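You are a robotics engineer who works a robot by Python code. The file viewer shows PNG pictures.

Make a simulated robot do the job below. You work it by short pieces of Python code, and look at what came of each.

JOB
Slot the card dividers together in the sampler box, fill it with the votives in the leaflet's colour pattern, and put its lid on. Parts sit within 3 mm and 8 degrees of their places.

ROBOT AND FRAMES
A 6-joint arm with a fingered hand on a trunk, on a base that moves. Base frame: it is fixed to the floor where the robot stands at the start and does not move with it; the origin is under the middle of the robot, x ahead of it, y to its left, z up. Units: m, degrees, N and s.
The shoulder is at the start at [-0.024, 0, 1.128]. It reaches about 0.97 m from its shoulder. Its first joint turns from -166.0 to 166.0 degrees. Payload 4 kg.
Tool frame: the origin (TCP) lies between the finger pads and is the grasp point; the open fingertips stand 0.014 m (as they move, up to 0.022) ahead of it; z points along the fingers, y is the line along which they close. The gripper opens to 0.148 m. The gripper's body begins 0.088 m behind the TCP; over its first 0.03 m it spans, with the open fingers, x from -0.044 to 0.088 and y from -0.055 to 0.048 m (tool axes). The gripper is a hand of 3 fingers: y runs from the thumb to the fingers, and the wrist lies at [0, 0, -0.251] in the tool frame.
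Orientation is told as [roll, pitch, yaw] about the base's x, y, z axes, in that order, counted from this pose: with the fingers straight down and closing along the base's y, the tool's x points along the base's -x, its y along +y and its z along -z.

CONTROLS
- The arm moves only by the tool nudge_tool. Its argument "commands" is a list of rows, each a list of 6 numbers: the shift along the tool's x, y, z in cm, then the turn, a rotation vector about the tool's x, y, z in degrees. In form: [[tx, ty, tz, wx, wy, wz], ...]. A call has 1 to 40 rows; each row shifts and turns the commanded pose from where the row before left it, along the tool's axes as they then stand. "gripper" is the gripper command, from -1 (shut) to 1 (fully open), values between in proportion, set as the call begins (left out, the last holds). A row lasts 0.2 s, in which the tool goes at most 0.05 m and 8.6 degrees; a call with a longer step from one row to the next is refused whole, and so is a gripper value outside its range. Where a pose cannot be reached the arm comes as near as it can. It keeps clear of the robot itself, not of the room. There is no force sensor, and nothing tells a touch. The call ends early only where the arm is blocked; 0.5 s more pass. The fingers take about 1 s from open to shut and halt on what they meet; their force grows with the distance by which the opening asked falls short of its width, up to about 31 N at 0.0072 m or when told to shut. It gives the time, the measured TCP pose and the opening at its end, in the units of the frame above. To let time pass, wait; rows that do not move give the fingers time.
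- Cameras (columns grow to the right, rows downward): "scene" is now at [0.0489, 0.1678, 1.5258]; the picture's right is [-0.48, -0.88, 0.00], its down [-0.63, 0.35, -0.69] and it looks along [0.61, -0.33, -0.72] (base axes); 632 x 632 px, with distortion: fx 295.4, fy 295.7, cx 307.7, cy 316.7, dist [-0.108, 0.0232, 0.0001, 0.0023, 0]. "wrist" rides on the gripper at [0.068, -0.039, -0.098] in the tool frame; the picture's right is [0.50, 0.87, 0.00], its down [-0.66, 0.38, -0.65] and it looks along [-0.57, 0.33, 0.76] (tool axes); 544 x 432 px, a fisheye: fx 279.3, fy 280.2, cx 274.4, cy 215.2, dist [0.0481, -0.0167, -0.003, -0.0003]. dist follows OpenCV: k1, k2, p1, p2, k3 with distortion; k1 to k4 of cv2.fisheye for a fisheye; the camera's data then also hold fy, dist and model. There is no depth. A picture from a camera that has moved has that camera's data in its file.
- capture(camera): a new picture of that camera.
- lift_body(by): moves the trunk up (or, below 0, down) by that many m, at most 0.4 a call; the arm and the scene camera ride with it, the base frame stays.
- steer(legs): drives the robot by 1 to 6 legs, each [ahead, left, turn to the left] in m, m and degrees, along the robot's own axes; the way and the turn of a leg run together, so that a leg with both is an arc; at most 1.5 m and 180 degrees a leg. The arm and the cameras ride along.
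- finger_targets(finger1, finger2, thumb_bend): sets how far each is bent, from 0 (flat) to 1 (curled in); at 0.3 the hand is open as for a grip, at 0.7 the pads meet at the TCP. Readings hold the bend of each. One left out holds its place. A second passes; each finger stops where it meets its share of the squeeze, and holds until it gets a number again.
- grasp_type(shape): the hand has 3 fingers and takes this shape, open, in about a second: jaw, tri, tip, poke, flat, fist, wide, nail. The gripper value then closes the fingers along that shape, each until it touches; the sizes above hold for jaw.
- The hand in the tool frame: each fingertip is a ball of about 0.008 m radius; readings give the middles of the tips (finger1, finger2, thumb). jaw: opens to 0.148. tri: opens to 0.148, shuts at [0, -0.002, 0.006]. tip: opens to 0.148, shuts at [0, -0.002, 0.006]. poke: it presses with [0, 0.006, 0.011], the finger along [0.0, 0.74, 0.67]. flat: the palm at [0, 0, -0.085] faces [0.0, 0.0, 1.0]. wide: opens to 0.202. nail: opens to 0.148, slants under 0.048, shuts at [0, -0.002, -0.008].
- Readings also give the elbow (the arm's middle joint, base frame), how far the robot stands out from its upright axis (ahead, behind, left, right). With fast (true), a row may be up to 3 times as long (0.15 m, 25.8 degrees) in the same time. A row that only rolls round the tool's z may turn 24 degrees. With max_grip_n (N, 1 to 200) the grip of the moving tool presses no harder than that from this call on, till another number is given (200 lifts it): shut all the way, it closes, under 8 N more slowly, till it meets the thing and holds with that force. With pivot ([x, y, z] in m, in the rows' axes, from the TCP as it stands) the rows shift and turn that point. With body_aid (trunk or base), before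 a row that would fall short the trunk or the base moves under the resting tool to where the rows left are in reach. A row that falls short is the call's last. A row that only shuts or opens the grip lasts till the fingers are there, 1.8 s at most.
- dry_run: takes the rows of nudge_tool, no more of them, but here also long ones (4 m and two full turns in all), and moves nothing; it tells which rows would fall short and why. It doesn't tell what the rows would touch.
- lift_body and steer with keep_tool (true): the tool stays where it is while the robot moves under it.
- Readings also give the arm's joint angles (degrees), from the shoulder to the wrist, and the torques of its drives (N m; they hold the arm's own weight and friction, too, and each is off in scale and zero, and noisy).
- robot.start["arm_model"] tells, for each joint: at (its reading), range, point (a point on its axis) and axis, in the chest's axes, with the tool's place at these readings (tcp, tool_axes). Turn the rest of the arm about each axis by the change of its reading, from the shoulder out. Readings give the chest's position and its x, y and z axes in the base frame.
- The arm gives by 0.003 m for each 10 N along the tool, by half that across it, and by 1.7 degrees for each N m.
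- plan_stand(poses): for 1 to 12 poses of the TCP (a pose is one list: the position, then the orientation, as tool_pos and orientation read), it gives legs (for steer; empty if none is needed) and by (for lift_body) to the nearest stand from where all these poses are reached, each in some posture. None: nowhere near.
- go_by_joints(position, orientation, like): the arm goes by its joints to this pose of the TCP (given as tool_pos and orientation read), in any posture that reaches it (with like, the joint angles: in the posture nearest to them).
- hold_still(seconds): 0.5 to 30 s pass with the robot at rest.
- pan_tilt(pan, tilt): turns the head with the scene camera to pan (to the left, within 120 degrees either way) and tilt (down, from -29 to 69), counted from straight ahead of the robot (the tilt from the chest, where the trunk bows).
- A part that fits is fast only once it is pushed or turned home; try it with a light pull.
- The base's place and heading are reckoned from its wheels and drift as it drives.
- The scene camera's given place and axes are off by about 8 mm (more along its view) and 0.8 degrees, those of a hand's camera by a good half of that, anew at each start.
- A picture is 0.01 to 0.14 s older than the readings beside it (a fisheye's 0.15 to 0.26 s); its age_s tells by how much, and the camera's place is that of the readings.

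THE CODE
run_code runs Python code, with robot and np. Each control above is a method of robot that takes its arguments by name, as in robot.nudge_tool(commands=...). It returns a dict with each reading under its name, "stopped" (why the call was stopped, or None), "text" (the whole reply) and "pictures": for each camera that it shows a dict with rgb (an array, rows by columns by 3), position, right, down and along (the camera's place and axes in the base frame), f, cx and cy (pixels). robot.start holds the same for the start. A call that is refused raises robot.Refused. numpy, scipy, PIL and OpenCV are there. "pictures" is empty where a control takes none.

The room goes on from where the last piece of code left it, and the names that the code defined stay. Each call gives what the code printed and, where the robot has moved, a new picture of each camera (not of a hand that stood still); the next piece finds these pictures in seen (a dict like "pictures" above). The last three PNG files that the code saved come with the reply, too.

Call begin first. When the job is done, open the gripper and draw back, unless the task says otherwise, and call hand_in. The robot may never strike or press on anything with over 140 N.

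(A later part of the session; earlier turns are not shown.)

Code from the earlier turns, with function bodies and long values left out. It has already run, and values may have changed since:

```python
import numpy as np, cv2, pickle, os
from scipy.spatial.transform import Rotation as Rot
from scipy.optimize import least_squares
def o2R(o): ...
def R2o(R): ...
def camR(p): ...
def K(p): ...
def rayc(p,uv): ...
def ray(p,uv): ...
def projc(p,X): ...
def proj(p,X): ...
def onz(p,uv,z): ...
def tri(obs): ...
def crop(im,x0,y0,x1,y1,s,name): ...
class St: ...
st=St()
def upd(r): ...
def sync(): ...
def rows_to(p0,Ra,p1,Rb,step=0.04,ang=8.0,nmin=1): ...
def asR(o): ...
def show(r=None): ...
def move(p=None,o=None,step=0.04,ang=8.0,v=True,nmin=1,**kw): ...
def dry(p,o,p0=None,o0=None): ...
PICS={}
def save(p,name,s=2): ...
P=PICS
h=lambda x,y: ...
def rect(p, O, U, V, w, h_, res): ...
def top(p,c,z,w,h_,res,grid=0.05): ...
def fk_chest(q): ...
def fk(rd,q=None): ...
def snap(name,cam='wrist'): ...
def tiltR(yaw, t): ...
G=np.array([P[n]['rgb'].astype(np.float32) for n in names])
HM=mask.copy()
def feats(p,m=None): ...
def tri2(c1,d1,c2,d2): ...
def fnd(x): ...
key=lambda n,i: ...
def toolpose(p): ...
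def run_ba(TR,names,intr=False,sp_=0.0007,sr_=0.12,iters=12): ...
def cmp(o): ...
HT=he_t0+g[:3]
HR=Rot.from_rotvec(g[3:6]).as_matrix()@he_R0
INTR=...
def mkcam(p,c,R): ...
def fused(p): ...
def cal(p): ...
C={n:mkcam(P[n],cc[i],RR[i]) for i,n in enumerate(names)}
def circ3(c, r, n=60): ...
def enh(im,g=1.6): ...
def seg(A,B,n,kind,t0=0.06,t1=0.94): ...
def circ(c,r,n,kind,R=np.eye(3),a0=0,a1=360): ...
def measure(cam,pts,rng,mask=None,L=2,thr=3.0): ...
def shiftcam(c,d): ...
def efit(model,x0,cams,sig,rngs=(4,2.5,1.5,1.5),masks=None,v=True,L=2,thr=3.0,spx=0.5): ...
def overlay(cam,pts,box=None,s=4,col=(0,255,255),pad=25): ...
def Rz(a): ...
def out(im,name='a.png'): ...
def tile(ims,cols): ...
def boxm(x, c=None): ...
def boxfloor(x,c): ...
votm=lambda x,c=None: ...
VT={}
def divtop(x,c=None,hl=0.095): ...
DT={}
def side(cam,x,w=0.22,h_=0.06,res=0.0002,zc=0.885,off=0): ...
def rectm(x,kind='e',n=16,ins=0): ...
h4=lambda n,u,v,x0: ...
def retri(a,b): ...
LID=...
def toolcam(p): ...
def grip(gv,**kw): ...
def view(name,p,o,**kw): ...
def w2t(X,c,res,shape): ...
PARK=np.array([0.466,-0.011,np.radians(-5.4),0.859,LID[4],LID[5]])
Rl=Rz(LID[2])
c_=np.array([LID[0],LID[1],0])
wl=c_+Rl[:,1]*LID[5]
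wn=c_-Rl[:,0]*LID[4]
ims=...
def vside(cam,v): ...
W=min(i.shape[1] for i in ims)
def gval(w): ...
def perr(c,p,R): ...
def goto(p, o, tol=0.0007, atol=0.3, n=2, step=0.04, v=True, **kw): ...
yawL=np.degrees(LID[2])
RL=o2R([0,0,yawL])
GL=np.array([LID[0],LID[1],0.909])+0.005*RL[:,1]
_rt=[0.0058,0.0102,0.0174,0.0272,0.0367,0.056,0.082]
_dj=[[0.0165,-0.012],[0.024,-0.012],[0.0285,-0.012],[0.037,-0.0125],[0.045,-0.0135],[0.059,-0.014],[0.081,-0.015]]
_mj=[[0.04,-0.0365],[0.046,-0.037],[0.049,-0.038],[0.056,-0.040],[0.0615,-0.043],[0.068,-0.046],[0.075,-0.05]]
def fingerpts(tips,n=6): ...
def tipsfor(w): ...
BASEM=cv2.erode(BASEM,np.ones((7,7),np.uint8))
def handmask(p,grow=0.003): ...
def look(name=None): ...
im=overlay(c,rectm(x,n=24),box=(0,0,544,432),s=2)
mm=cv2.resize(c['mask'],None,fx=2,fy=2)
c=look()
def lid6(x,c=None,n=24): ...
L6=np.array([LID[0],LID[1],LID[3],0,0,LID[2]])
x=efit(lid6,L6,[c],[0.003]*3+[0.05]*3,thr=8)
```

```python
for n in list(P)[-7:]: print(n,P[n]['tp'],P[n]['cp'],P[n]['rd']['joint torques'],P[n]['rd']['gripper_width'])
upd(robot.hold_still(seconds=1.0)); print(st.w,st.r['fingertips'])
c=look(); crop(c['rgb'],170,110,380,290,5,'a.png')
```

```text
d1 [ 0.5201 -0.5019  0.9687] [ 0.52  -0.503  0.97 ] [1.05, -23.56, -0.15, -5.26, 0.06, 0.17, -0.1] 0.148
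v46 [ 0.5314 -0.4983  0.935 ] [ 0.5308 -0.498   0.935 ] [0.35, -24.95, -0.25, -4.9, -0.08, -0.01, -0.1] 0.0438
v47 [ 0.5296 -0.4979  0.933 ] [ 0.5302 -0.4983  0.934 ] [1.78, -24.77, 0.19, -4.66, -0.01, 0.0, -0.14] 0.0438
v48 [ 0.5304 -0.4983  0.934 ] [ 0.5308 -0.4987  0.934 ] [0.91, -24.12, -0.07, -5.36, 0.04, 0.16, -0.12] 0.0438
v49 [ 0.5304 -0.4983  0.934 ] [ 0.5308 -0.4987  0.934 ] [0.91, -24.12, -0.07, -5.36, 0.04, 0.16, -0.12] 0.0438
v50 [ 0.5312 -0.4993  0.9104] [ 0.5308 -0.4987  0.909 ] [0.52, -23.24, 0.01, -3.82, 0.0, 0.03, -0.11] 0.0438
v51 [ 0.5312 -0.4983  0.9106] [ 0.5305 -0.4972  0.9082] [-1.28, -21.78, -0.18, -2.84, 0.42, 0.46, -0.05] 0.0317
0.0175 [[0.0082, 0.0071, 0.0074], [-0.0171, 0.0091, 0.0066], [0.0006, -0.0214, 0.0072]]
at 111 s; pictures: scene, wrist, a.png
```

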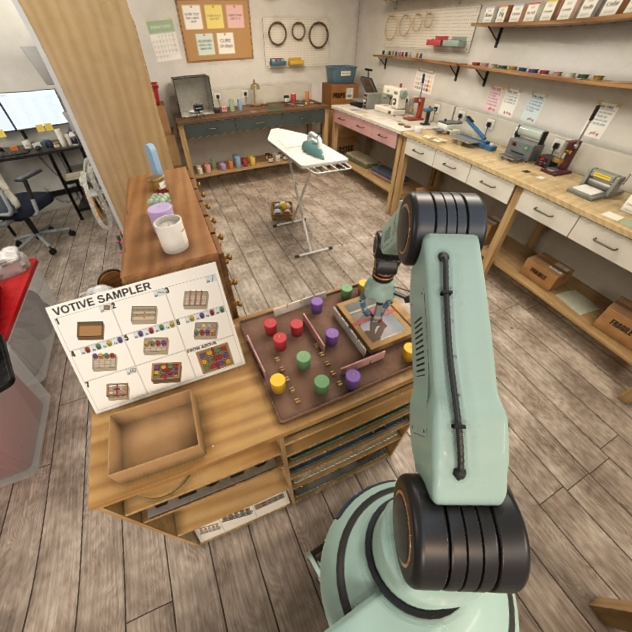

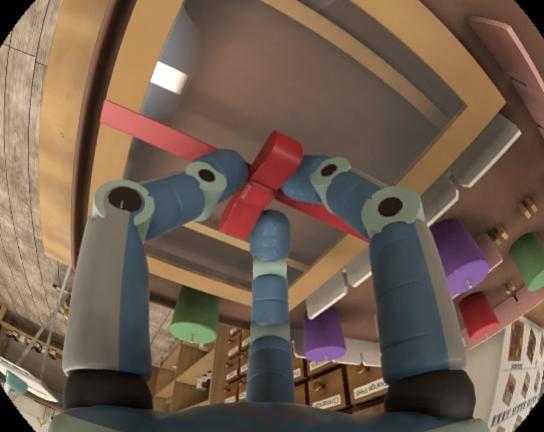

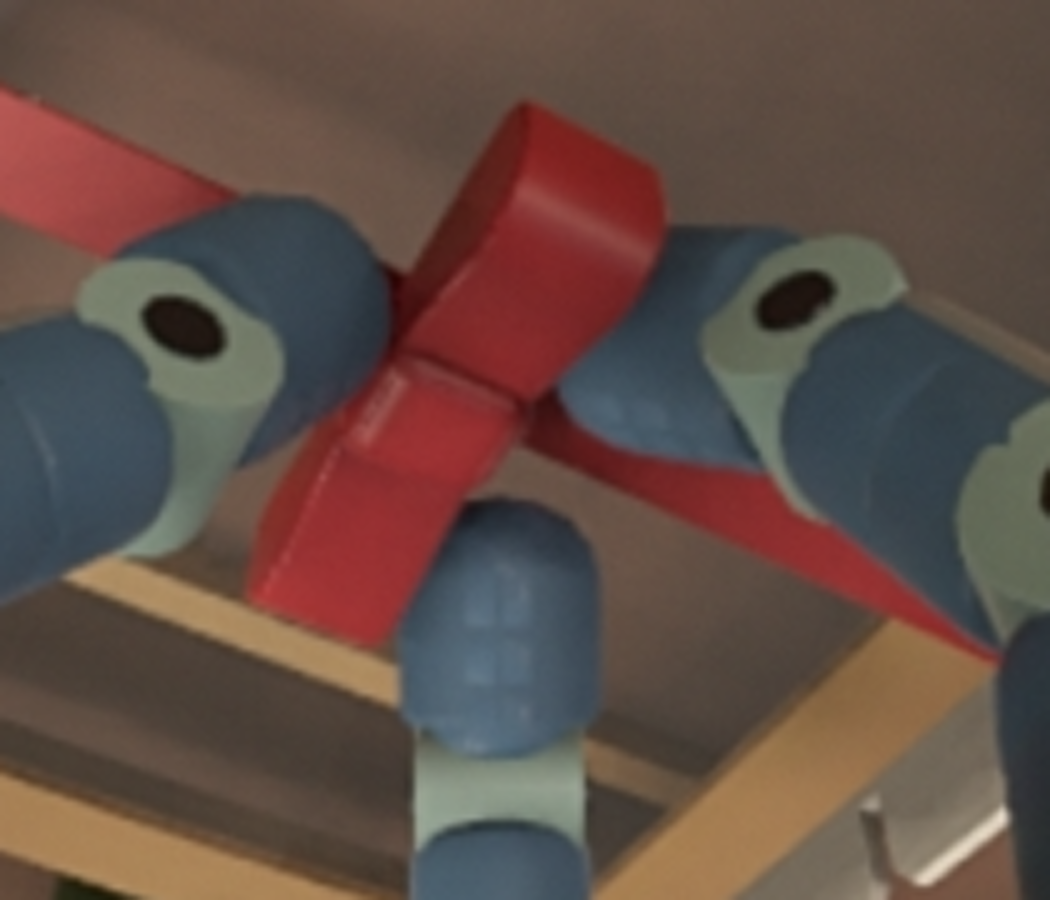

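```python
def lidfit(c,x0,sig=0.004):
    x=efit(lid6,x0,[c],[sig]*3+[0.06]*3,thr=8,rngs=(7,5,3,2,1.5)); print('  lid',x[:3],np.degrees(x[3:]).round(2)); return x
x=lidfit(c,L6); print(st.p,st.r['orientation'],st.r['joint torques'])
move(st.cp+[0,0,0.008],None); upd(robot.hold_still(seconds=1.0)); c=look(); print(st.w,st.r['fingertips'],st.r['joint torques'])
x=lidfit(c,x+[0,0,0.005,0,0,0])
out(overlay(c,lid6(x),box=(0,0,544,432),s=2))
```

```text
n 49 med 0.16 x [ 0.5315 -0.5033  0.8946 -0.0053 -0.0029 -0.0756] sd*1000 [0.16 0.28 0.17 5.6  2.02 1.87]
  lid [ 0.5315 -0.5033  0.8946] [-0.31 -0.17 -4.33]
[ 0.5299 -0.4982  0.9121] [0.3, 0.1, -4.0] [0.48, -20.27, -0.01, -4.29, 0.11, -0.69, -0.14]
t 111.9 p [ 0.531  -0.4988  0.9151] o [0.3, -0.1, -4.0] w 0.0154 err mm [ 0.5 -1.6 -1.1] deg [-0.01 -0.06  0.2 ] q [32.9, 49.2, 0.0, 79.3, 3.1, 48.6, -121.1]
0.0147 [[0.0041, 0.0056, 0.0055], [-0.0093, 0.0058, 0.0034], [0.0003, -0.0198, 0.0051]] [0.53, -25.29, -0.04, -4.94, 0.0, -0.02, -0.13]
n 19 med 0.21 x [ 0.5272 -0.4993  0.906  -0.0469  0.0474 -0.1479] sd*1000 [ 0.57  1.02  0.96 22.25  5.38  3.42]
  lid [ 0.5272 -0.4993  0.906 ] [-2.69  2.72 -8.47]
at 113 s; pictures: scene, wrist, a.png
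```

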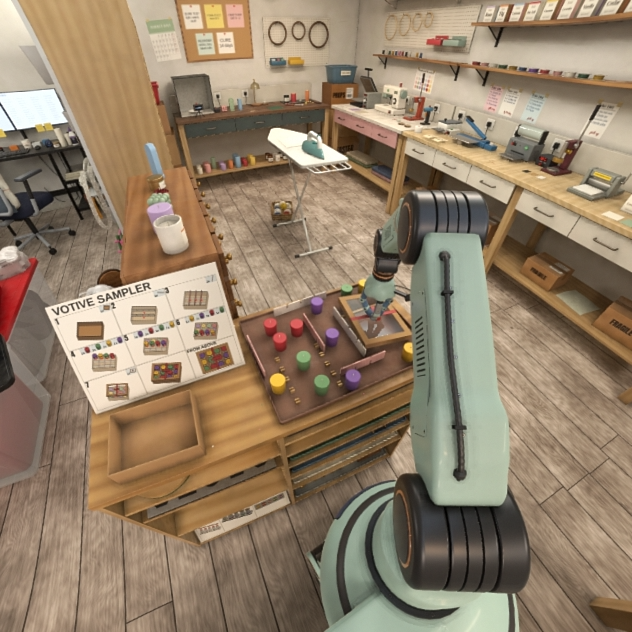

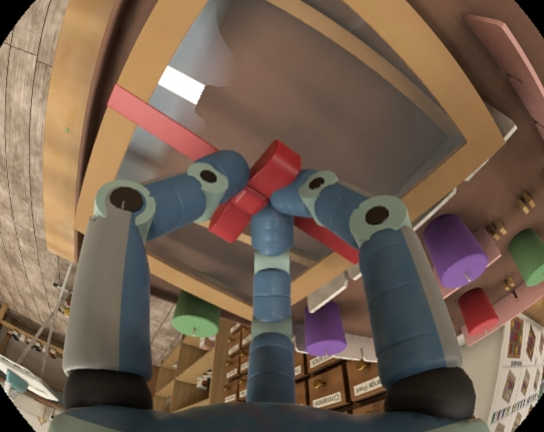

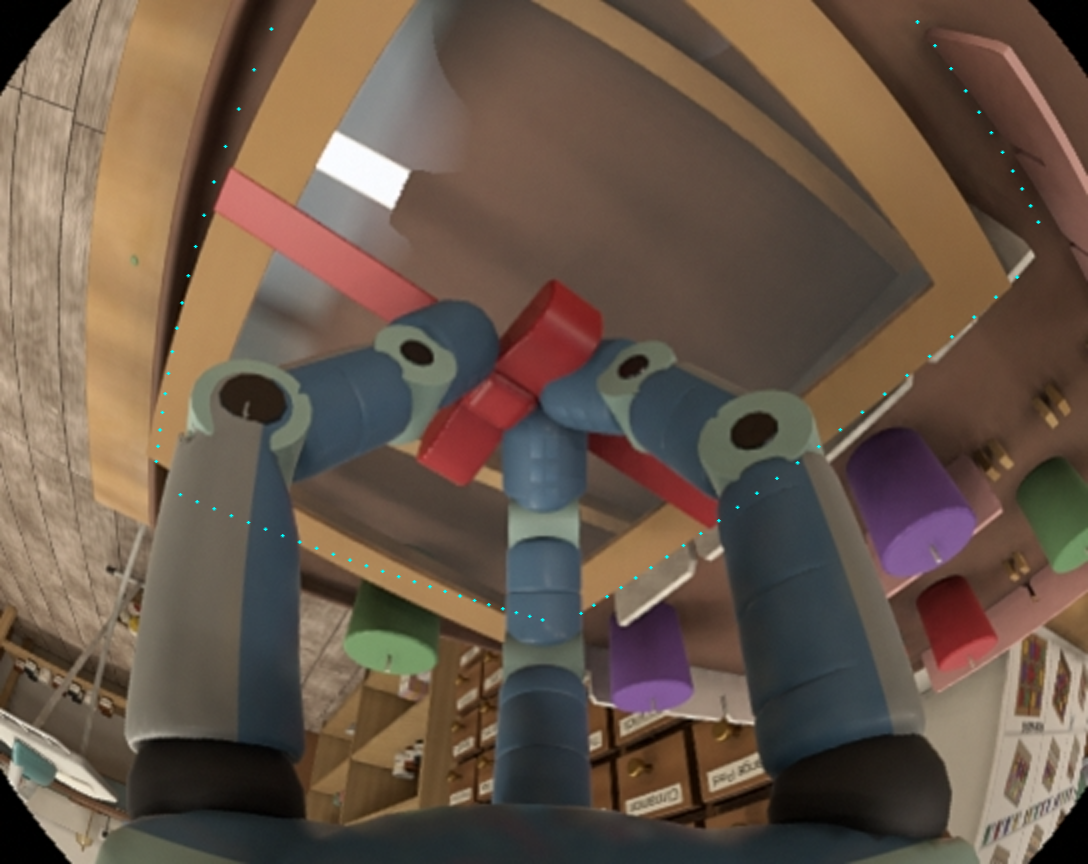

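```python
def pnp(c,obj,uv,x0):
    obj=np.array(obj,float);uv=np.array(uv,float)
    def f(x):
        R=Rot.from_rotvec([x[3],x[4],0]).as_matrix()@Rz(x[5]); return (proj(c,x[:3]+obj@R.T)-uv).ravel()
    s=least_squares(f,x0); print('pnp res',np.abs(s.fun).round(1)); return s.x
a,b=LID[4],LID[5]
x=pnp(c,[[-a,b,0],[a,-b,0],[0,-b,0],[-a+0.017,b-0.017,0],[0.005,b,0]],[h(1010,287),h(150,457),h(224,192),h(932,285),h(709,527)],L6); print(x[:3],np.degrees(x[3:]))
x=lidfit(c,x)
out(overlay(c,lid6(x),box=(0,0,544,432),s=2))
R=Rot.from_rotvec([x[3],x[4],0]).as_matrix()@Rz(x[5])
for sx in(1,-1):
    for sy in(1,-1): print(sx,sy,x[:3]+R@[sx*a,sy*b,0],x[:3]+R@[sx*a,sy*b,-0.021])
s=snap('s1','scene'); crop(s['rgb'],300,260,440,380,7,'b.png')
```

```text
pnp res [1.  0.4 0.6 1.  0.2 0.9 1.1 0.  0.1 0.3]
[ 0.5387 -0.5052  0.8983] [  4.8541  -1.0247 -11.2012]
n 54 med 0.1 x [ 0.5373 -0.5047  0.8998  0.0762 -0.0122 -0.2056] sd*1000 [0.13 0.24 0.22 5.09 2.   1.42]
  lid [ 0.5373 -0.5047  0.8998] [  4.36  -0.7  -11.78]
1 1 [ 0.657  -0.4475  0.9056] [ 0.6572 -0.4459  0.8847]
1 -1 [ 0.6241 -0.605   0.8932] [ 0.6244 -0.6034  0.8723]
-1 1 [ 0.4504 -0.4045  0.9064] [ 0.4507 -0.4029  0.8854]
-1 -1 [ 0.4175 -0.5619  0.894 ] [ 0.4178 -0.5603  0.873 ]
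at 113 s; pictures: a.png, b.png
```

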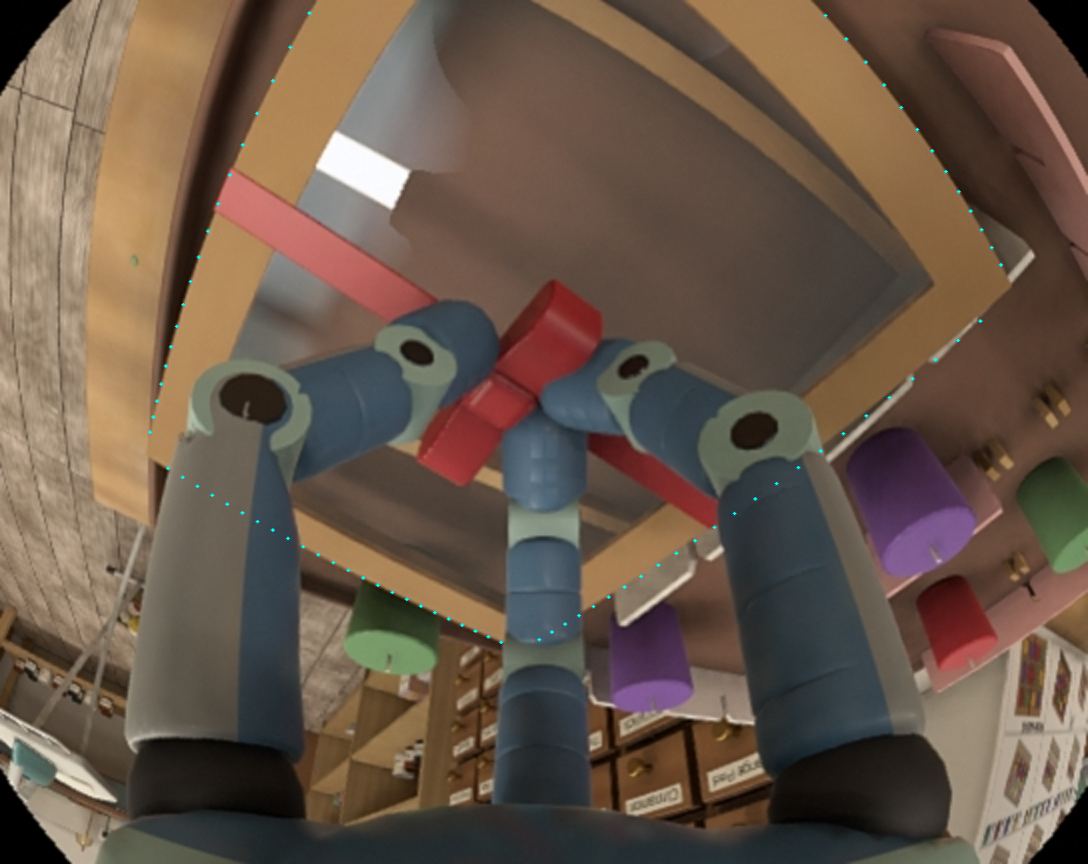

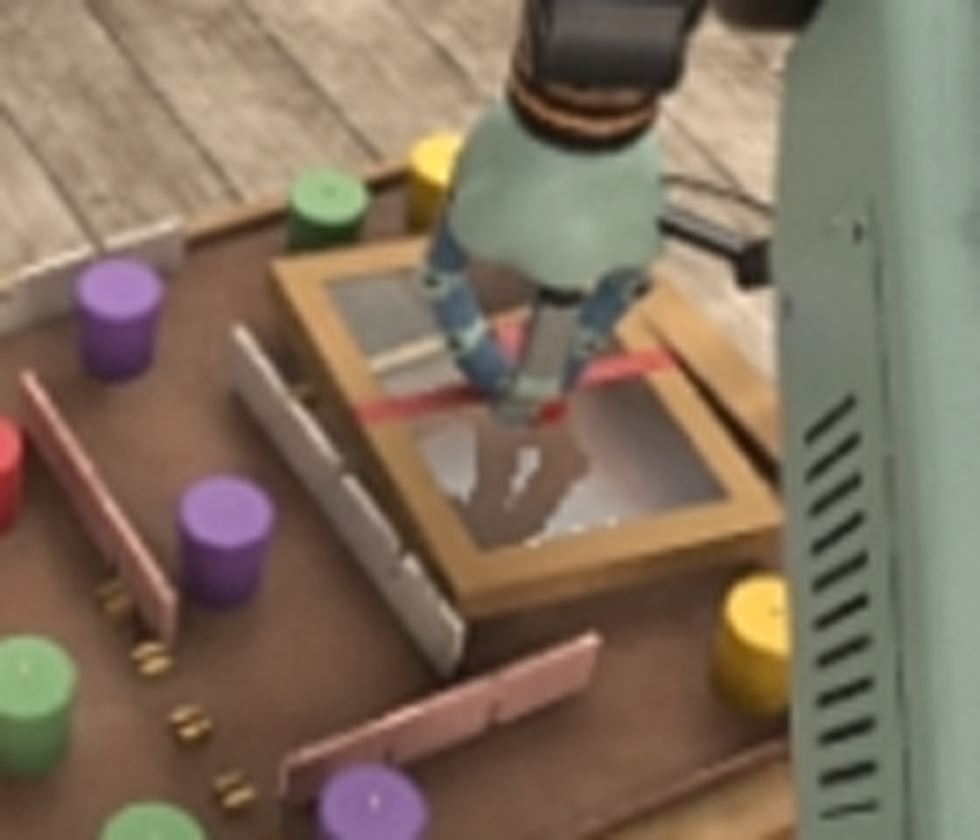

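```python
xl=x.copy()
xx=efit(lambda x,c:divtop(x,c,0.09),DT['L2'],[c],[0.003,0.003,0.05,0.0002],rngs=(5,3,2,1.5),thr=4); print('L2',(xx-DT['L2'])*1000)
move(st.cp+[-0.004,-0.001,0],[0,0,yawL+7.5],ang=1.5); upd(robot.hold_still(seconds=0.7)); c=look(); print(st.w,st.r['fingertips'])
x0=xl+[-0.004,-0.001,0,0,0,np.radians(7.5)]
xl=lidfit(c,x0)
xx=efit(lambda x,c:divtop(x,c,0.09),DT['L2'],[c],[0.003,0.003,0.05,0.0002],rngs=(5,3,2,1.5),thr=4); print('L2',(xx-DT['L2'])*1000)
out(overlay(c,lid6(xl)+divtop(DT['L2']),box=(0,0,544,432),s=2))
```

```text
n 14 med 0.21 x [ 0.5327 -0.4063 -0.0811  0.8988] sd*1000 [2.99 0.37 3.   0.2 ]
L2 [ 0.0043  0.0518 -2.4961  0.0003]
t 114.3 p [ 0.5261 -0.4977  0.9156] o [-0.3, 0.2, 3.2] w 0.0144 err mm [-0.4  0.5 -0.6] deg [-0.31  0.18 -0.02] q [32.9, 48.7, 0.0, 80.4, 2.4, 47.8, -127.8]
0.0143 [[0.0041, 0.0056, 0.0055], [-0.0095, 0.0067, 0.0048], [-0.0002, -0.0202, 0.0066]]
n 56 med 0.08 x [ 0.5331 -0.5045  0.8989  0.0633  0.0007 -0.06  ] sd*1000 [0.11 0.24 0.18 4.92 1.41 1.3 ]
  lid [ 0.5331 -0.5045  0.8989] [ 3.63  0.04 -3.44]
n 14 med 0.05 x [ 0.5327 -0.4054 -0.0778  0.8988] sd*1000 [2.99 0.37 2.69 0.2 ]
L2 [0.0726 0.9319 0.8149 0.0051]
at 115 s; pictures: scene, wrist, a.png
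```

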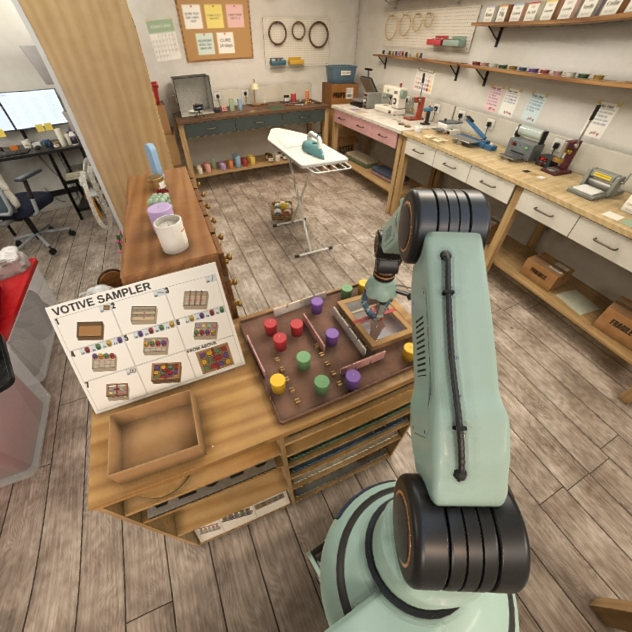

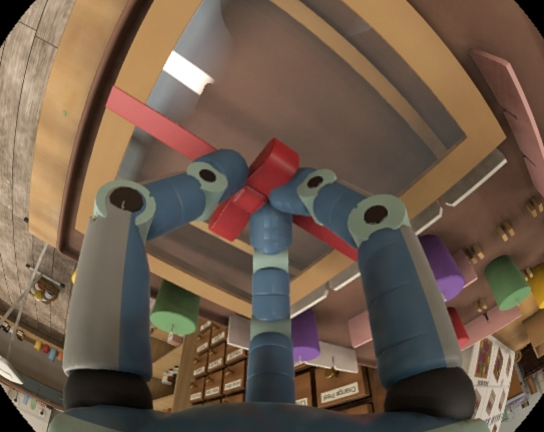

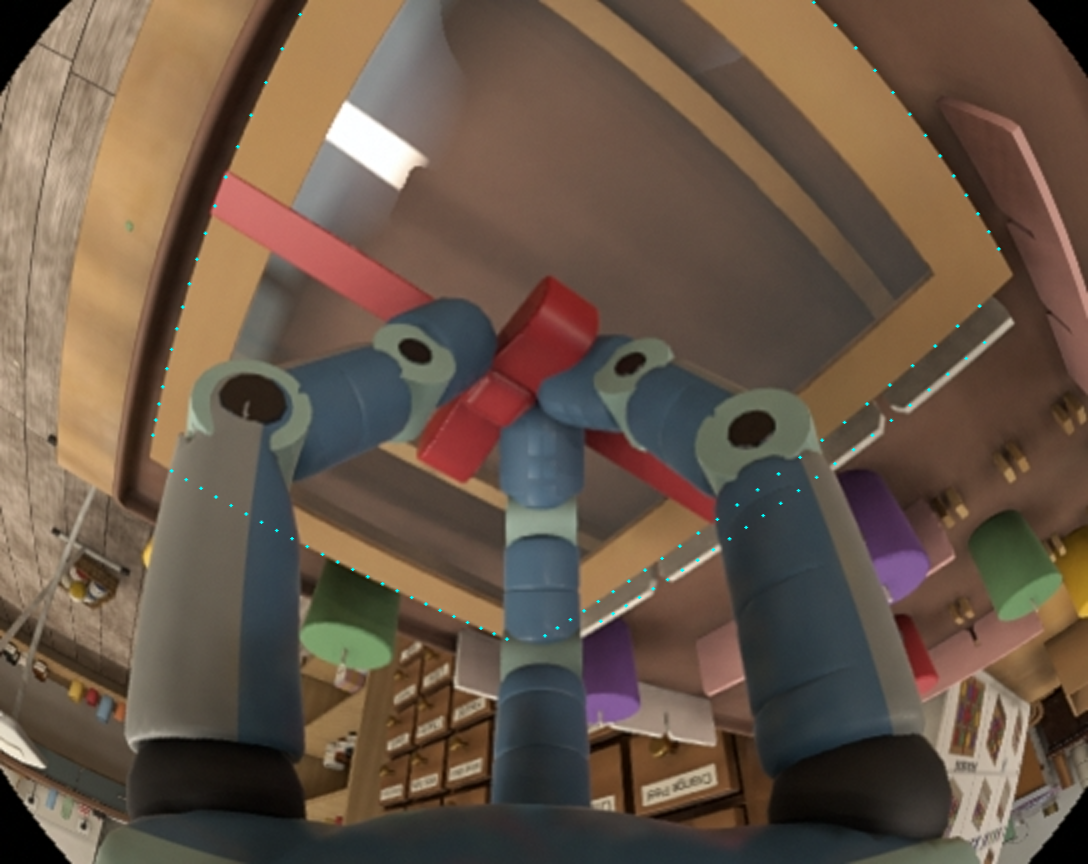

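```python
move(st.cp+[0,0,-0.0035],None); upd(robot.hold_still(seconds=0.5))
grip(gval(0.042)); upd(robot.hold_still(seconds=0.7)); print(st.w,st.r['fingertips'])
move(st.cp+[0,0,0.035],None,step=0.012); upd(robot.hold_still(seconds=0.5)); c=look()
xl=lidfit(c,L6+[0.002,-0.001,0,0,0,0.01])
for b_ in ((0.6,0.6,0.6),(0.6,0.6,0.7),(0.62,0.62,0.74),(0.64,0.64,0.66)):
    r=upd(robot.finger_targets(finger1=b_[0],finger2=b_[1],thumb_bend=b_[2])); upd(robot.hold_still(seconds=0.5)); print(b_,st.w,st.r['bend'],st.r['fingertips'])
```

```text
t 115.4 p [ 0.5266 -0.4985  0.9125] o [-0.3, 0.2, 3.2] w 0.0149 err mm [ 0.1 -0.3 -0.2] deg [-0.31  0.18 -0.02] q [32.9, 49.0, 0.0, 80.4, 2.4, 47.6, -127.8]
0.0416 [[0.0245, 0.0146, 0.0057], [-0.0245, 0.0139, 0.0056], [-0.0004, -0.0288, 0.006]]
t 119.0 p [ 0.5277 -0.4981  0.9488] o [-0.3, 0.2, 3.2] w 0.0416 err mm [1.2 0.1 1.1] deg [-0.31  0.18 -0.02] q [33.0, 45.7, 0.0, 80.2, 2.3, 51.0, -127.7]
n 53 med 0.12 x [ 0.533  -0.5062  0.894  -0.004  -0.0042 -0.0533] sd*1000 [0.15 0.22 0.23 6.06 2.33 1.73]
  lid [ 0.533  -0.5062  0.894 ] [-0.23 -0.24 -3.05]
(0.6, 0.6, 0.6) 0.0315 [0.6, 0.6, 0.6] [[0.023, 0.0138, 0.0055], [-0.0236, 0.0129, 0.0064], [-0.0004, -0.0265, 0.0063]]
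(0.6, 0.6, 0.7) 0.0166 [0.6, 0.6, 0.7] [[0.023, 0.0138, 0.0055], [-0.0236, 0.0129, 0.0064], [-0.0004, -0.008, 0.0061]]
(0.62, 0.62, 0.74) 0.0094 [0.62, 0.62, 0.74] [[0.0199, 0.0112, 0.005], [-0.0202, 0.0111, 0.0059], [0.0002, -0.0014, 0.0013]]
(0.64, 0.64, 0.66) 0.0146 [0.64, 0.64, 0.66] [[0.016, 0.0104, 0.0063], [-0.0165, 0.0087, 0.0058], [-0.0001, -0.0152, 0.0059]]
at 125 s; pictures: scene, wrist
```

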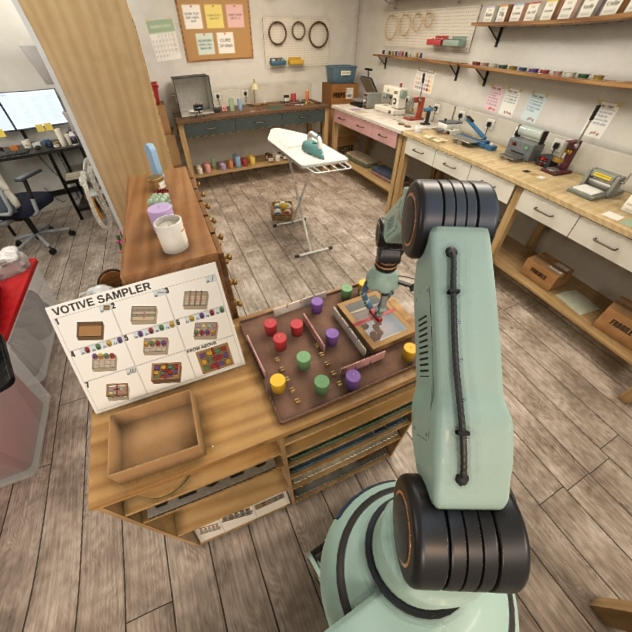

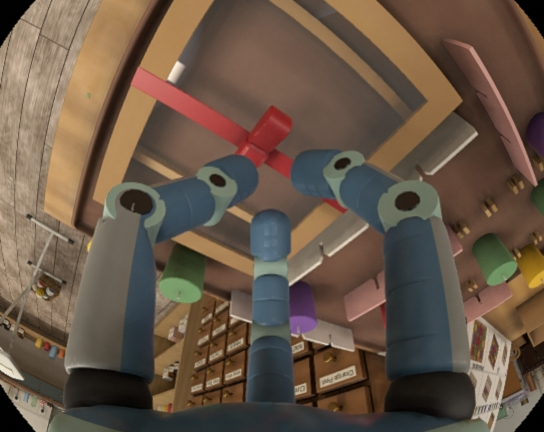

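```python
def bend(rho): return float(0.7-(rho-0.008)/0.185)
def fing(f=None,t=None,wait=0.5,v=True,f2=None):
    kw={}
    if f is not None: kw.update(finger1=bend(f),finger2=bend(f if f2 is None else f2))
    if t is not None: kw['thumb_bend']=bend(t)
    upd(robot.finger_targets(**kw))
    if wait: upd(robot.hold_still(seconds=wait))
    if v: print('tips',st.r['fingertips'],'w',st.w)
fing(0.031,0.026)
RL=o2R([0,0,np.degrees(xl[5])]); GL=np.array([xl[0],xl[1],0.9118])+0.0036*RL[:,1]
c=goto(GL+[0,0,0.008],RL,n=1)
x=lidfit(c,xl); GL[:2]=x[:2]+0.0036*RL[:2,1]; e,_=perr(c,GL,RL)
move(st.cp+e,None); upd(robot.hold_still(seconds=0.5)); c=look(); print(perr(c,GL,RL),st.r['joint torques'])
fing(0.0228,0.020); fing(None,0.012,wait=1.0); c=look(); x=lidfit(c,x); print(st.r['joint torques'])
```

```text
tips [[0.0274, 0.0165, 0.0057], [-0.0281, 0.0157, 0.006], [0.0004, -0.0272, 0.0066]] w 0.0354
 goto err mm [-1.3 -1.3 -0.3] deg [ 0.1  -0.19 -0.17]
 goto err mm [ 0.4  0.7 -0.7] deg [ 0.15 -0.21 -0.17]
n 52 med 0.16 x [ 0.5323 -0.5064  0.8936 -0.0049 -0.0027 -0.0554] sd*1000 [0.18 0.22 0.15 4.53 2.18 2.01]
  lid [ 0.5323 -0.5064  0.8936] [-0.28 -0.15 -3.17]
t 129.6 p [ 0.5316 -0.5035  0.911 ] o [-0.2, 0.1, -2.9] w 0.0354 err mm [-0.2 -0.4 -0.8] deg [-0.27  0.26  0.29] q [33.0, 50.0, 0.0, 78.5, 2.5, 48.4, -121.8]
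(array([ 0.0003, -0.    ,  0.0003]), array([ 0.0028, -0.0032, -0.0039])) [0.58, -24.99, -0.27, -4.89, -0.04, 0.12, -0.09]
tips [[0.0203, 0.0109, 0.0065], [-0.0193, 0.0108, 0.0063], [-0.0003, -0.0216, 0.0058]] w 0.0231
tips [[0.0197, 0.0119, 0.0071], [-0.0195, 0.0121, 0.0068], [0.0007, -0.0145, 0.0058]] w 0.018
n 48 med 0.15 x [ 0.5333 -0.503   0.894  -0.0046 -0.0037 -0.0541] sd*1000 [0.18 0.3  0.21 6.25 2.17 2.06]
  lid [ 0.5333 -0.503   0.894 ] [-0.27 -0.21 -3.1 ]
[0.98, -24.67, -0.22, -4.79, -0.12, -0.07, -0.13]
at 134 s; pictures: scene, wrist
```

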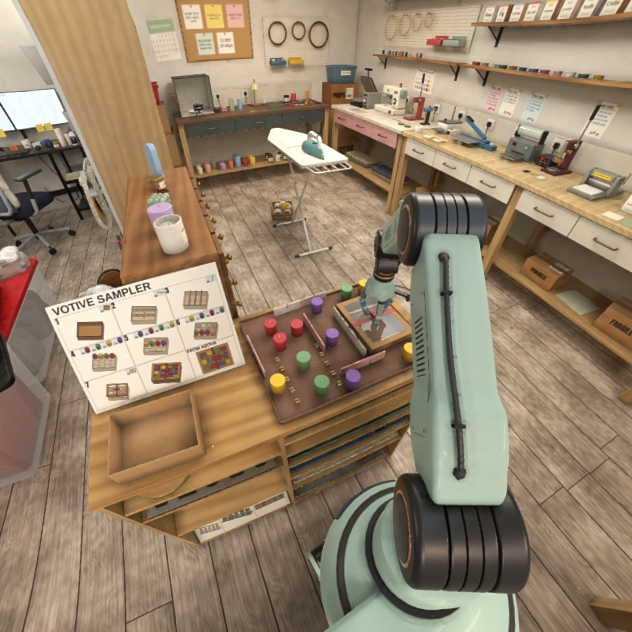

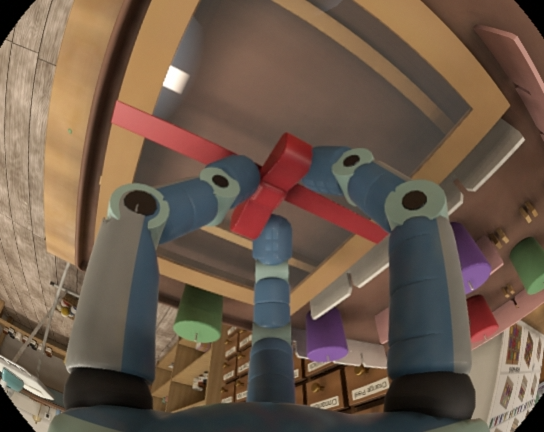

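```python
move(st.cp+[0,0,0.012],None,step=0.004); upd(robot.hold_still(seconds=1.0)); c=look(); print(st.r['fingertips'],st.r['joint torques'])
x=lidfit(c,x+[0,0,0.012,0,0,0])
upd(robot.hold_still(seconds=3.0)); c=look(); x=lidfit(c,x);print(st.r['fingertips'])
```

```text
t 134.7 p [ 0.5331 -0.5021  0.9223] o [-0.2, 0.1, -2.9] w 0.018 err mm [ 1.3  1.  -1.5] deg [-0.27  0.26  0.29] q [33.0, 48.9, 0.0, 78.5, 2.4, 49.6, -121.6]
[[0.0197, 0.0119, 0.0071], [-0.0195, 0.0121, 0.0068], [0.0007, -0.0145, 0.0058]] [0.89, -25.48, -0.22, -5.17, 0.0, 0.03, -0.11]
n 48 med 0.13 x [ 0.5342 -0.5027  0.9051 -0.0619 -0.0012 -0.053 ] sd*1000 [0.17 0.26 0.2  5.52 2.07 1.84]
  lid [ 0.5342 -0.5027  0.9051] [-3.54 -0.07 -3.03]
n 48 med 0.13 x [ 0.5342 -0.5027  0.9051 -0.0622 -0.0011 -0.0529] sd*1000 [0.17 0.26 0.2  5.53 2.06 1.83]
  lid [ 0.5342 -0.5027  0.9051] [-3.56 -0.06 -3.03]
[[0.0197, 0.0119, 0.0071], [-0.0195, 0.0121, 0.0068], [0.0007, -0.0145, 0.0058]]
at 139 s; pictures: scene, wrist
```

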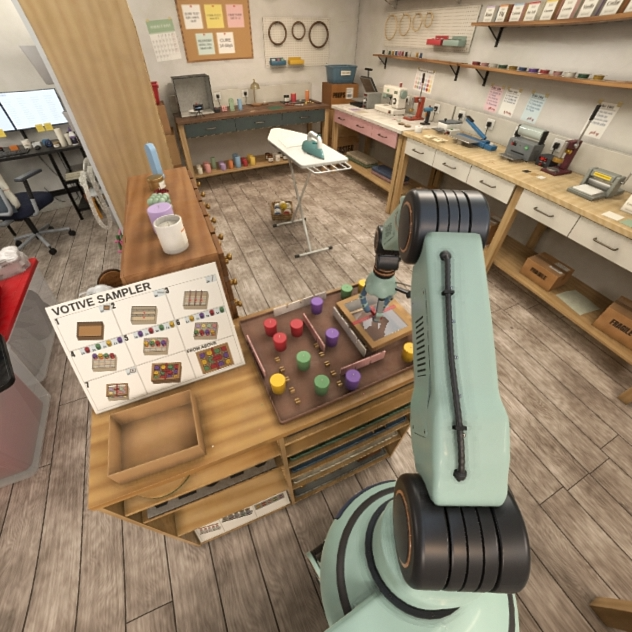

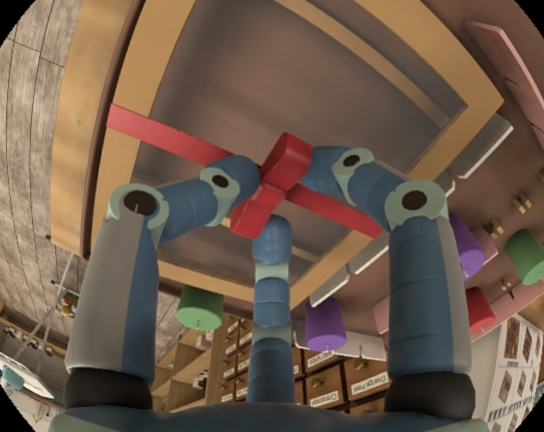

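```python
def x2T(x): return x[:3].copy(),Rot.from_rotvec([x[3],x[4],0]).as_matrix()@Rz(x[5])
def T2x(p,R):
    z=R[:,2];ax=np.cross([0,0,1.],z);s=np.linalg.norm(ax);rv=ax/(s+1e-12)*np.arctan2(s,z[2])
    Q=Rot.from_rotvec(rv).as_matrix().T@R; return np.r_[p,rv[:2],np.arctan2(Q[1,0],Q[0,0])]
def inhand(c,x):
    p,R=x2T(x); return c['TR'].T@(p-c['TP']),c['TR'].T@R
def predict(c,H_): return T2x(c['TP']+c['TR']@H_[0],c['TR']@H_[1])
def toolfor(H_,p,R):
    Rt=R@H_[1].T; return np.array(p)-Rt@H_[0],Rt
HL=inhand(c,x); print(HL)
move(st.cp+[0,0,0.075],None,step=0.012)
p,R=toolfor(HL,[0.466,-0.50,0.98],Rz(PARK[2])); move(p,R,step=0.02)
p,R=toolfor(HL,[0.466,-0.011,0.98],Rz(PARK[2])); move(p,R,step=0.025); upd(robot.hold_still(seconds=0.5))
c=look(); x=lidfit(c,predict(c,HL)); HL=inhand(c,x); print(HL)
```

```text
(array([-0.0008, -0.0008,  0.018 ]), array([[-1.    , -0.0026,  0.007 ],
       [-0.0022,  0.9983,  0.059 ],
       [-0.0071,  0.0589, -0.9982]]))
t 140.4 p [ 0.533  -0.5036  0.9978] o [-0.2, 0.1, -2.9] w 0.0164 err mm [ 1.2 -0.5 -1. ] deg [-0.27  0.26  0.29] q [33.3, 42.6, 0.0, 76.9, 2.2, 57.4, -121.5]
t 141.7 p [ 0.4639 -0.5     0.9976] o [3.3, 0.3, -5.4] w 0.0164 err mm [-1.4  0.2 -0.4] deg [-0.09 -0.09 -0.15] q [38.2, 36.1, 0.0, 90.0, 6.2, 53.1, -126.6]
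t 146.2 p [ 0.4643 -0.0127  0.9961] o [3.3, 0.5, -5.4] w 0.0164 err mm [-1.  -1.5 -1.9] deg [-0.07  0.11 -0.15] q [-18.6, 24.2, 0.0, 111.2, 2.9, 40.1, -68.3]
n 19 med 0.09 x [ 0.4549 -0.0121  0.9831 -0.0148  0.024  -0.1157] sd*1000 [0.53 0.4  0.25 6.97 4.58 5.85]
  lid [ 0.4549 -0.0121  0.9831] [-0.85  1.37 -6.63]
(array([ 0.0097, -0.0016,  0.0135]), array([[-0.9996, -0.0222, -0.0147],
       [-0.0232,  0.997 ,  0.074 ],
       [ 0.013 ,  0.0743, -0.9972]]))
at 147 s; pictures: scene, wrist
```

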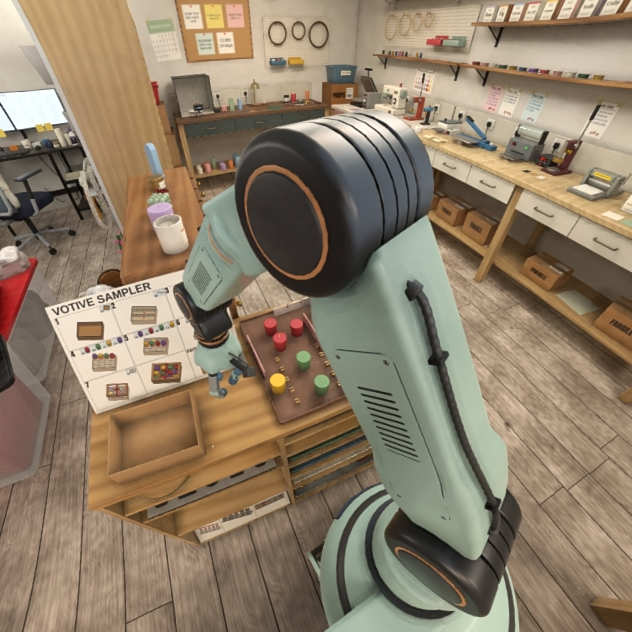

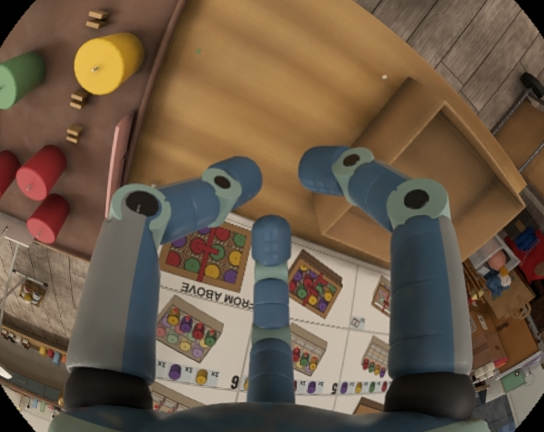

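```python
grip(1,max_grip_n=200)
move([0.47,-0.30,1.05],[0,0,-35])
c=view('e0',[0.48,-0.42,1.06],tiltR(-35,15)); c['mask']=HM
out(top(c,(0.55,-0.42),0.897,0.48,0.44,0.00045))
```

```text
t 150.2 p [ 0.4715 -0.2984  1.0483] o [-0.1, 0.1, -34.7] w 0.1474 err mm [ 1.5  1.6 -1.7] deg [-0.02  0.14  0.3 ] q [16.0, 19.4, 0.0, 108.5, 1.3, 48.6, -72.0]
e0 TP [ 0.4811 -0.4157  1.0579] err [ 1.1  4.3 -2.1] [ 0.13 -0.15  0.18] w 0.1474 q [26.0, 34.4, 0.0, 82.5, -3.7, 73.6, -79.9]
at 152 s; pictures: scene, wrist, a.png
```

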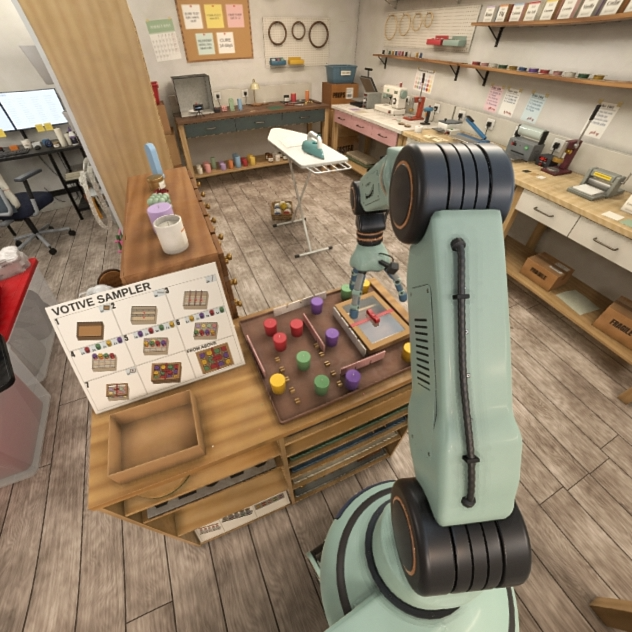

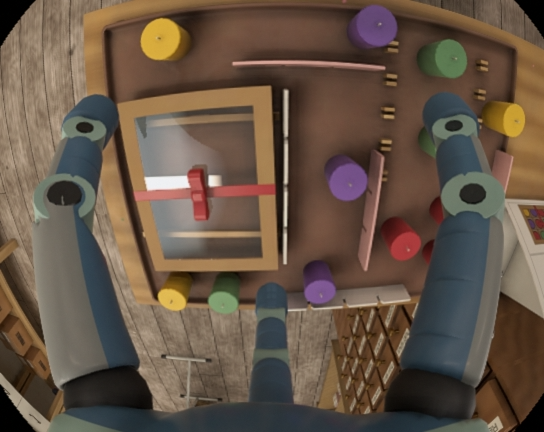

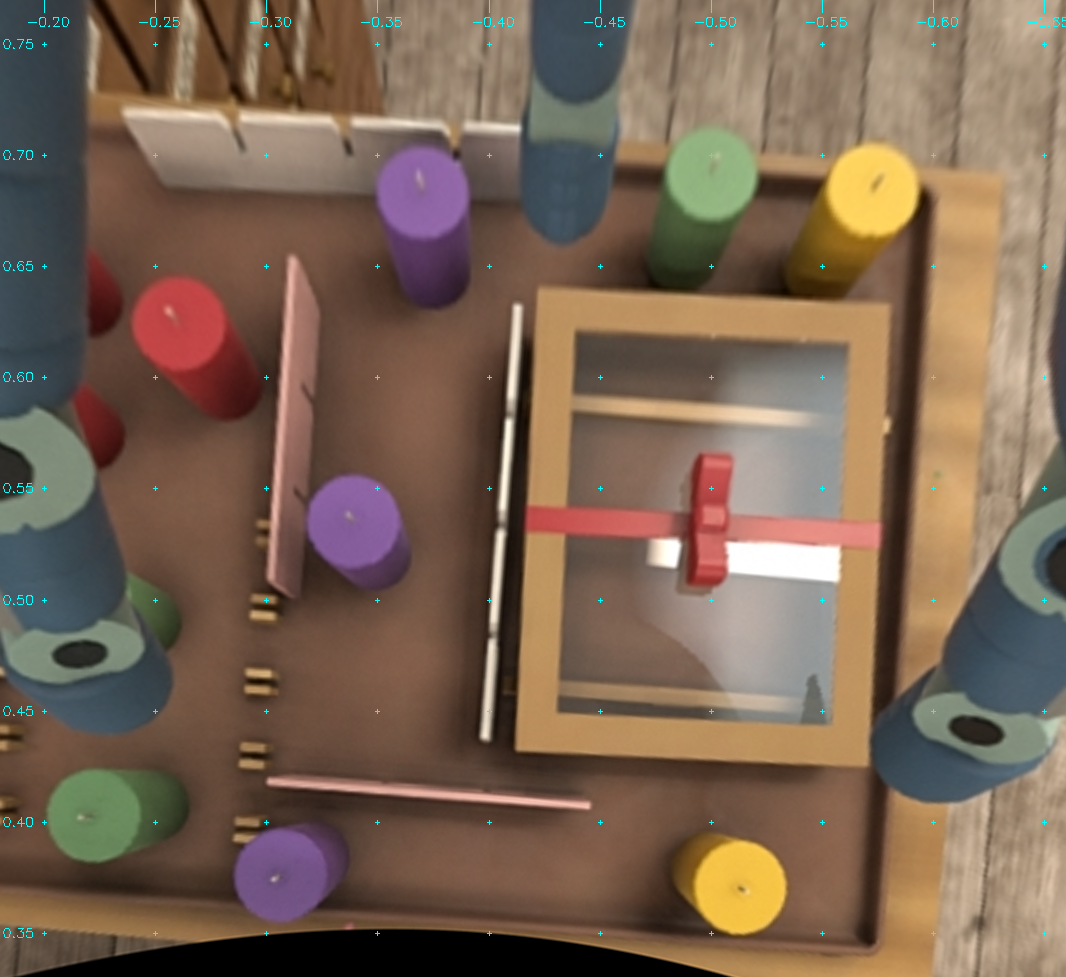

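```python
ks=[k for k in P if k.startswith('v')]
for k in ks[-9:]: print(k,P[k]['tp'],P[k]['rd']['gripper_width'],P[k]['rd']['fingertips'],P[k]['rd']['joint torques'])
cH=C[ks[-2]]; xH=predict(cH,(np.array([-0.0008,-0.0008,0.018]),np.array([[-1,-0.0026,0.007],[-0.0022,0.9983,0.059],[-0.0071,0.0589,-0.9982]])))
pH,RH=x2T(xH)
pts=[]
for z in (0.001,0.016):
    Ks=[pH+RH@np.array([sx*0.027,sy*0.0065,z]) for sx,sy in((1,1),(-1,1),(-1,-1),(1,-1))]
    for i in range(4): pts+=seg(Ks[i],Ks[(i+1)%4],14,'e',0,1)
im=overlay(cH,pts,box=(190,110,370,280),s=6)
for f_ in cH['rd']['fingertips']:
    for u,v in projc(INTR,circ3((np.array(f_)-HT)@HR,0.008)): cv2.circle(im,(int((u-190+0.5)*6),int((v-110+0.5)*6)),1,(255,255,0),-1)
out(im)
```

```text
v55 [ 0.5262 -0.4977  0.9156] 0.0143 [[0.0041, 0.0056, 0.0055], [-0.0095, 0.0067, 0.0048], [-0.0002, -0.0202, 0.0066]] [0.77, -24.79, 0.07, -5.14, -0.01, 0.1, -0.09]
v56 [ 0.5279 -0.4981  0.9485] 0.0416 [[0.0245, 0.0146, 0.0057], [-0.0245, 0.0139, 0.0056], [-0.0004, -0.0288, 0.006]] [0.55, -24.21, -0.17, -5.08, -0.01, 0.01, -0.1]
v57 [ 0.5336 -0.5019  0.9203] 0.0354 [[0.0274, 0.0165, 0.0057], [-0.0281, 0.0157, 0.006], [0.0004, -0.0272, 0.0066]] [0.69, -25.13, -0.01, -4.74, -0.04, 0.01, -0.13]
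v58 [ 0.5323 -0.5038  0.9202] 0.0354 [[0.0274, 0.0165, 0.0057], [-0.0281, 0.0157, 0.006], [0.0004, -0.0272, 0.0066]] [0.72, -24.64, -0.04, -5.21, 0.04, 0.08, -0.12]
v59 [ 0.5316 -0.5034  0.9112] 0.0354 [[0.0274, 0.0165, 0.0057], [-0.0281, 0.0157, 0.006], [0.0004, -0.0272, 0.0066]] [0.58, -24.99, -0.27, -4.89, -0.04, 0.12, -0.09]
v60 [ 0.5327 -0.5032  0.9118] 0.018 [[0.0197, 0.0119, 0.0071], [-0.0195, 0.0121, 0.0068], [0.0007, -0.0145, 0.0058]] [0.98, -24.67, -0.22, -4.79, -0.12, -0.07, -0.13]
v61 [ 0.5332 -0.502   0.9223] 0.018 [[0.0197, 0.0119, 0.0071], [-0.0195, 0.0121, 0.0068], [0.0007, -0.0145, 0.0058]] [0.89, -25.48, -0.22, -5.17, 0.0, 0.03, -0.11]
v62 [ 0.5332 -0.502   0.9223] 0.018 [[0.0197, 0.0119, 0.0071], [-0.0195, 0.0121, 0.0068], [0.0007, -0.0145, 0.0058]] [0.73, -25.56, -0.05, -5.16, -0.03, 0.12, -0.14]
v63 [ 0.4641 -0.0124  0.9962] 0.0164 [[0.0196, 0.0118, 0.0057], [-0.0202, 0.0116, 0.006], [0.0003, -0.0128, 0.0057]] [-0.58, -17.81, -0.16, -4.39, 0.06, 0.06, -0.14]
at 152 s; pictures: a.png
```

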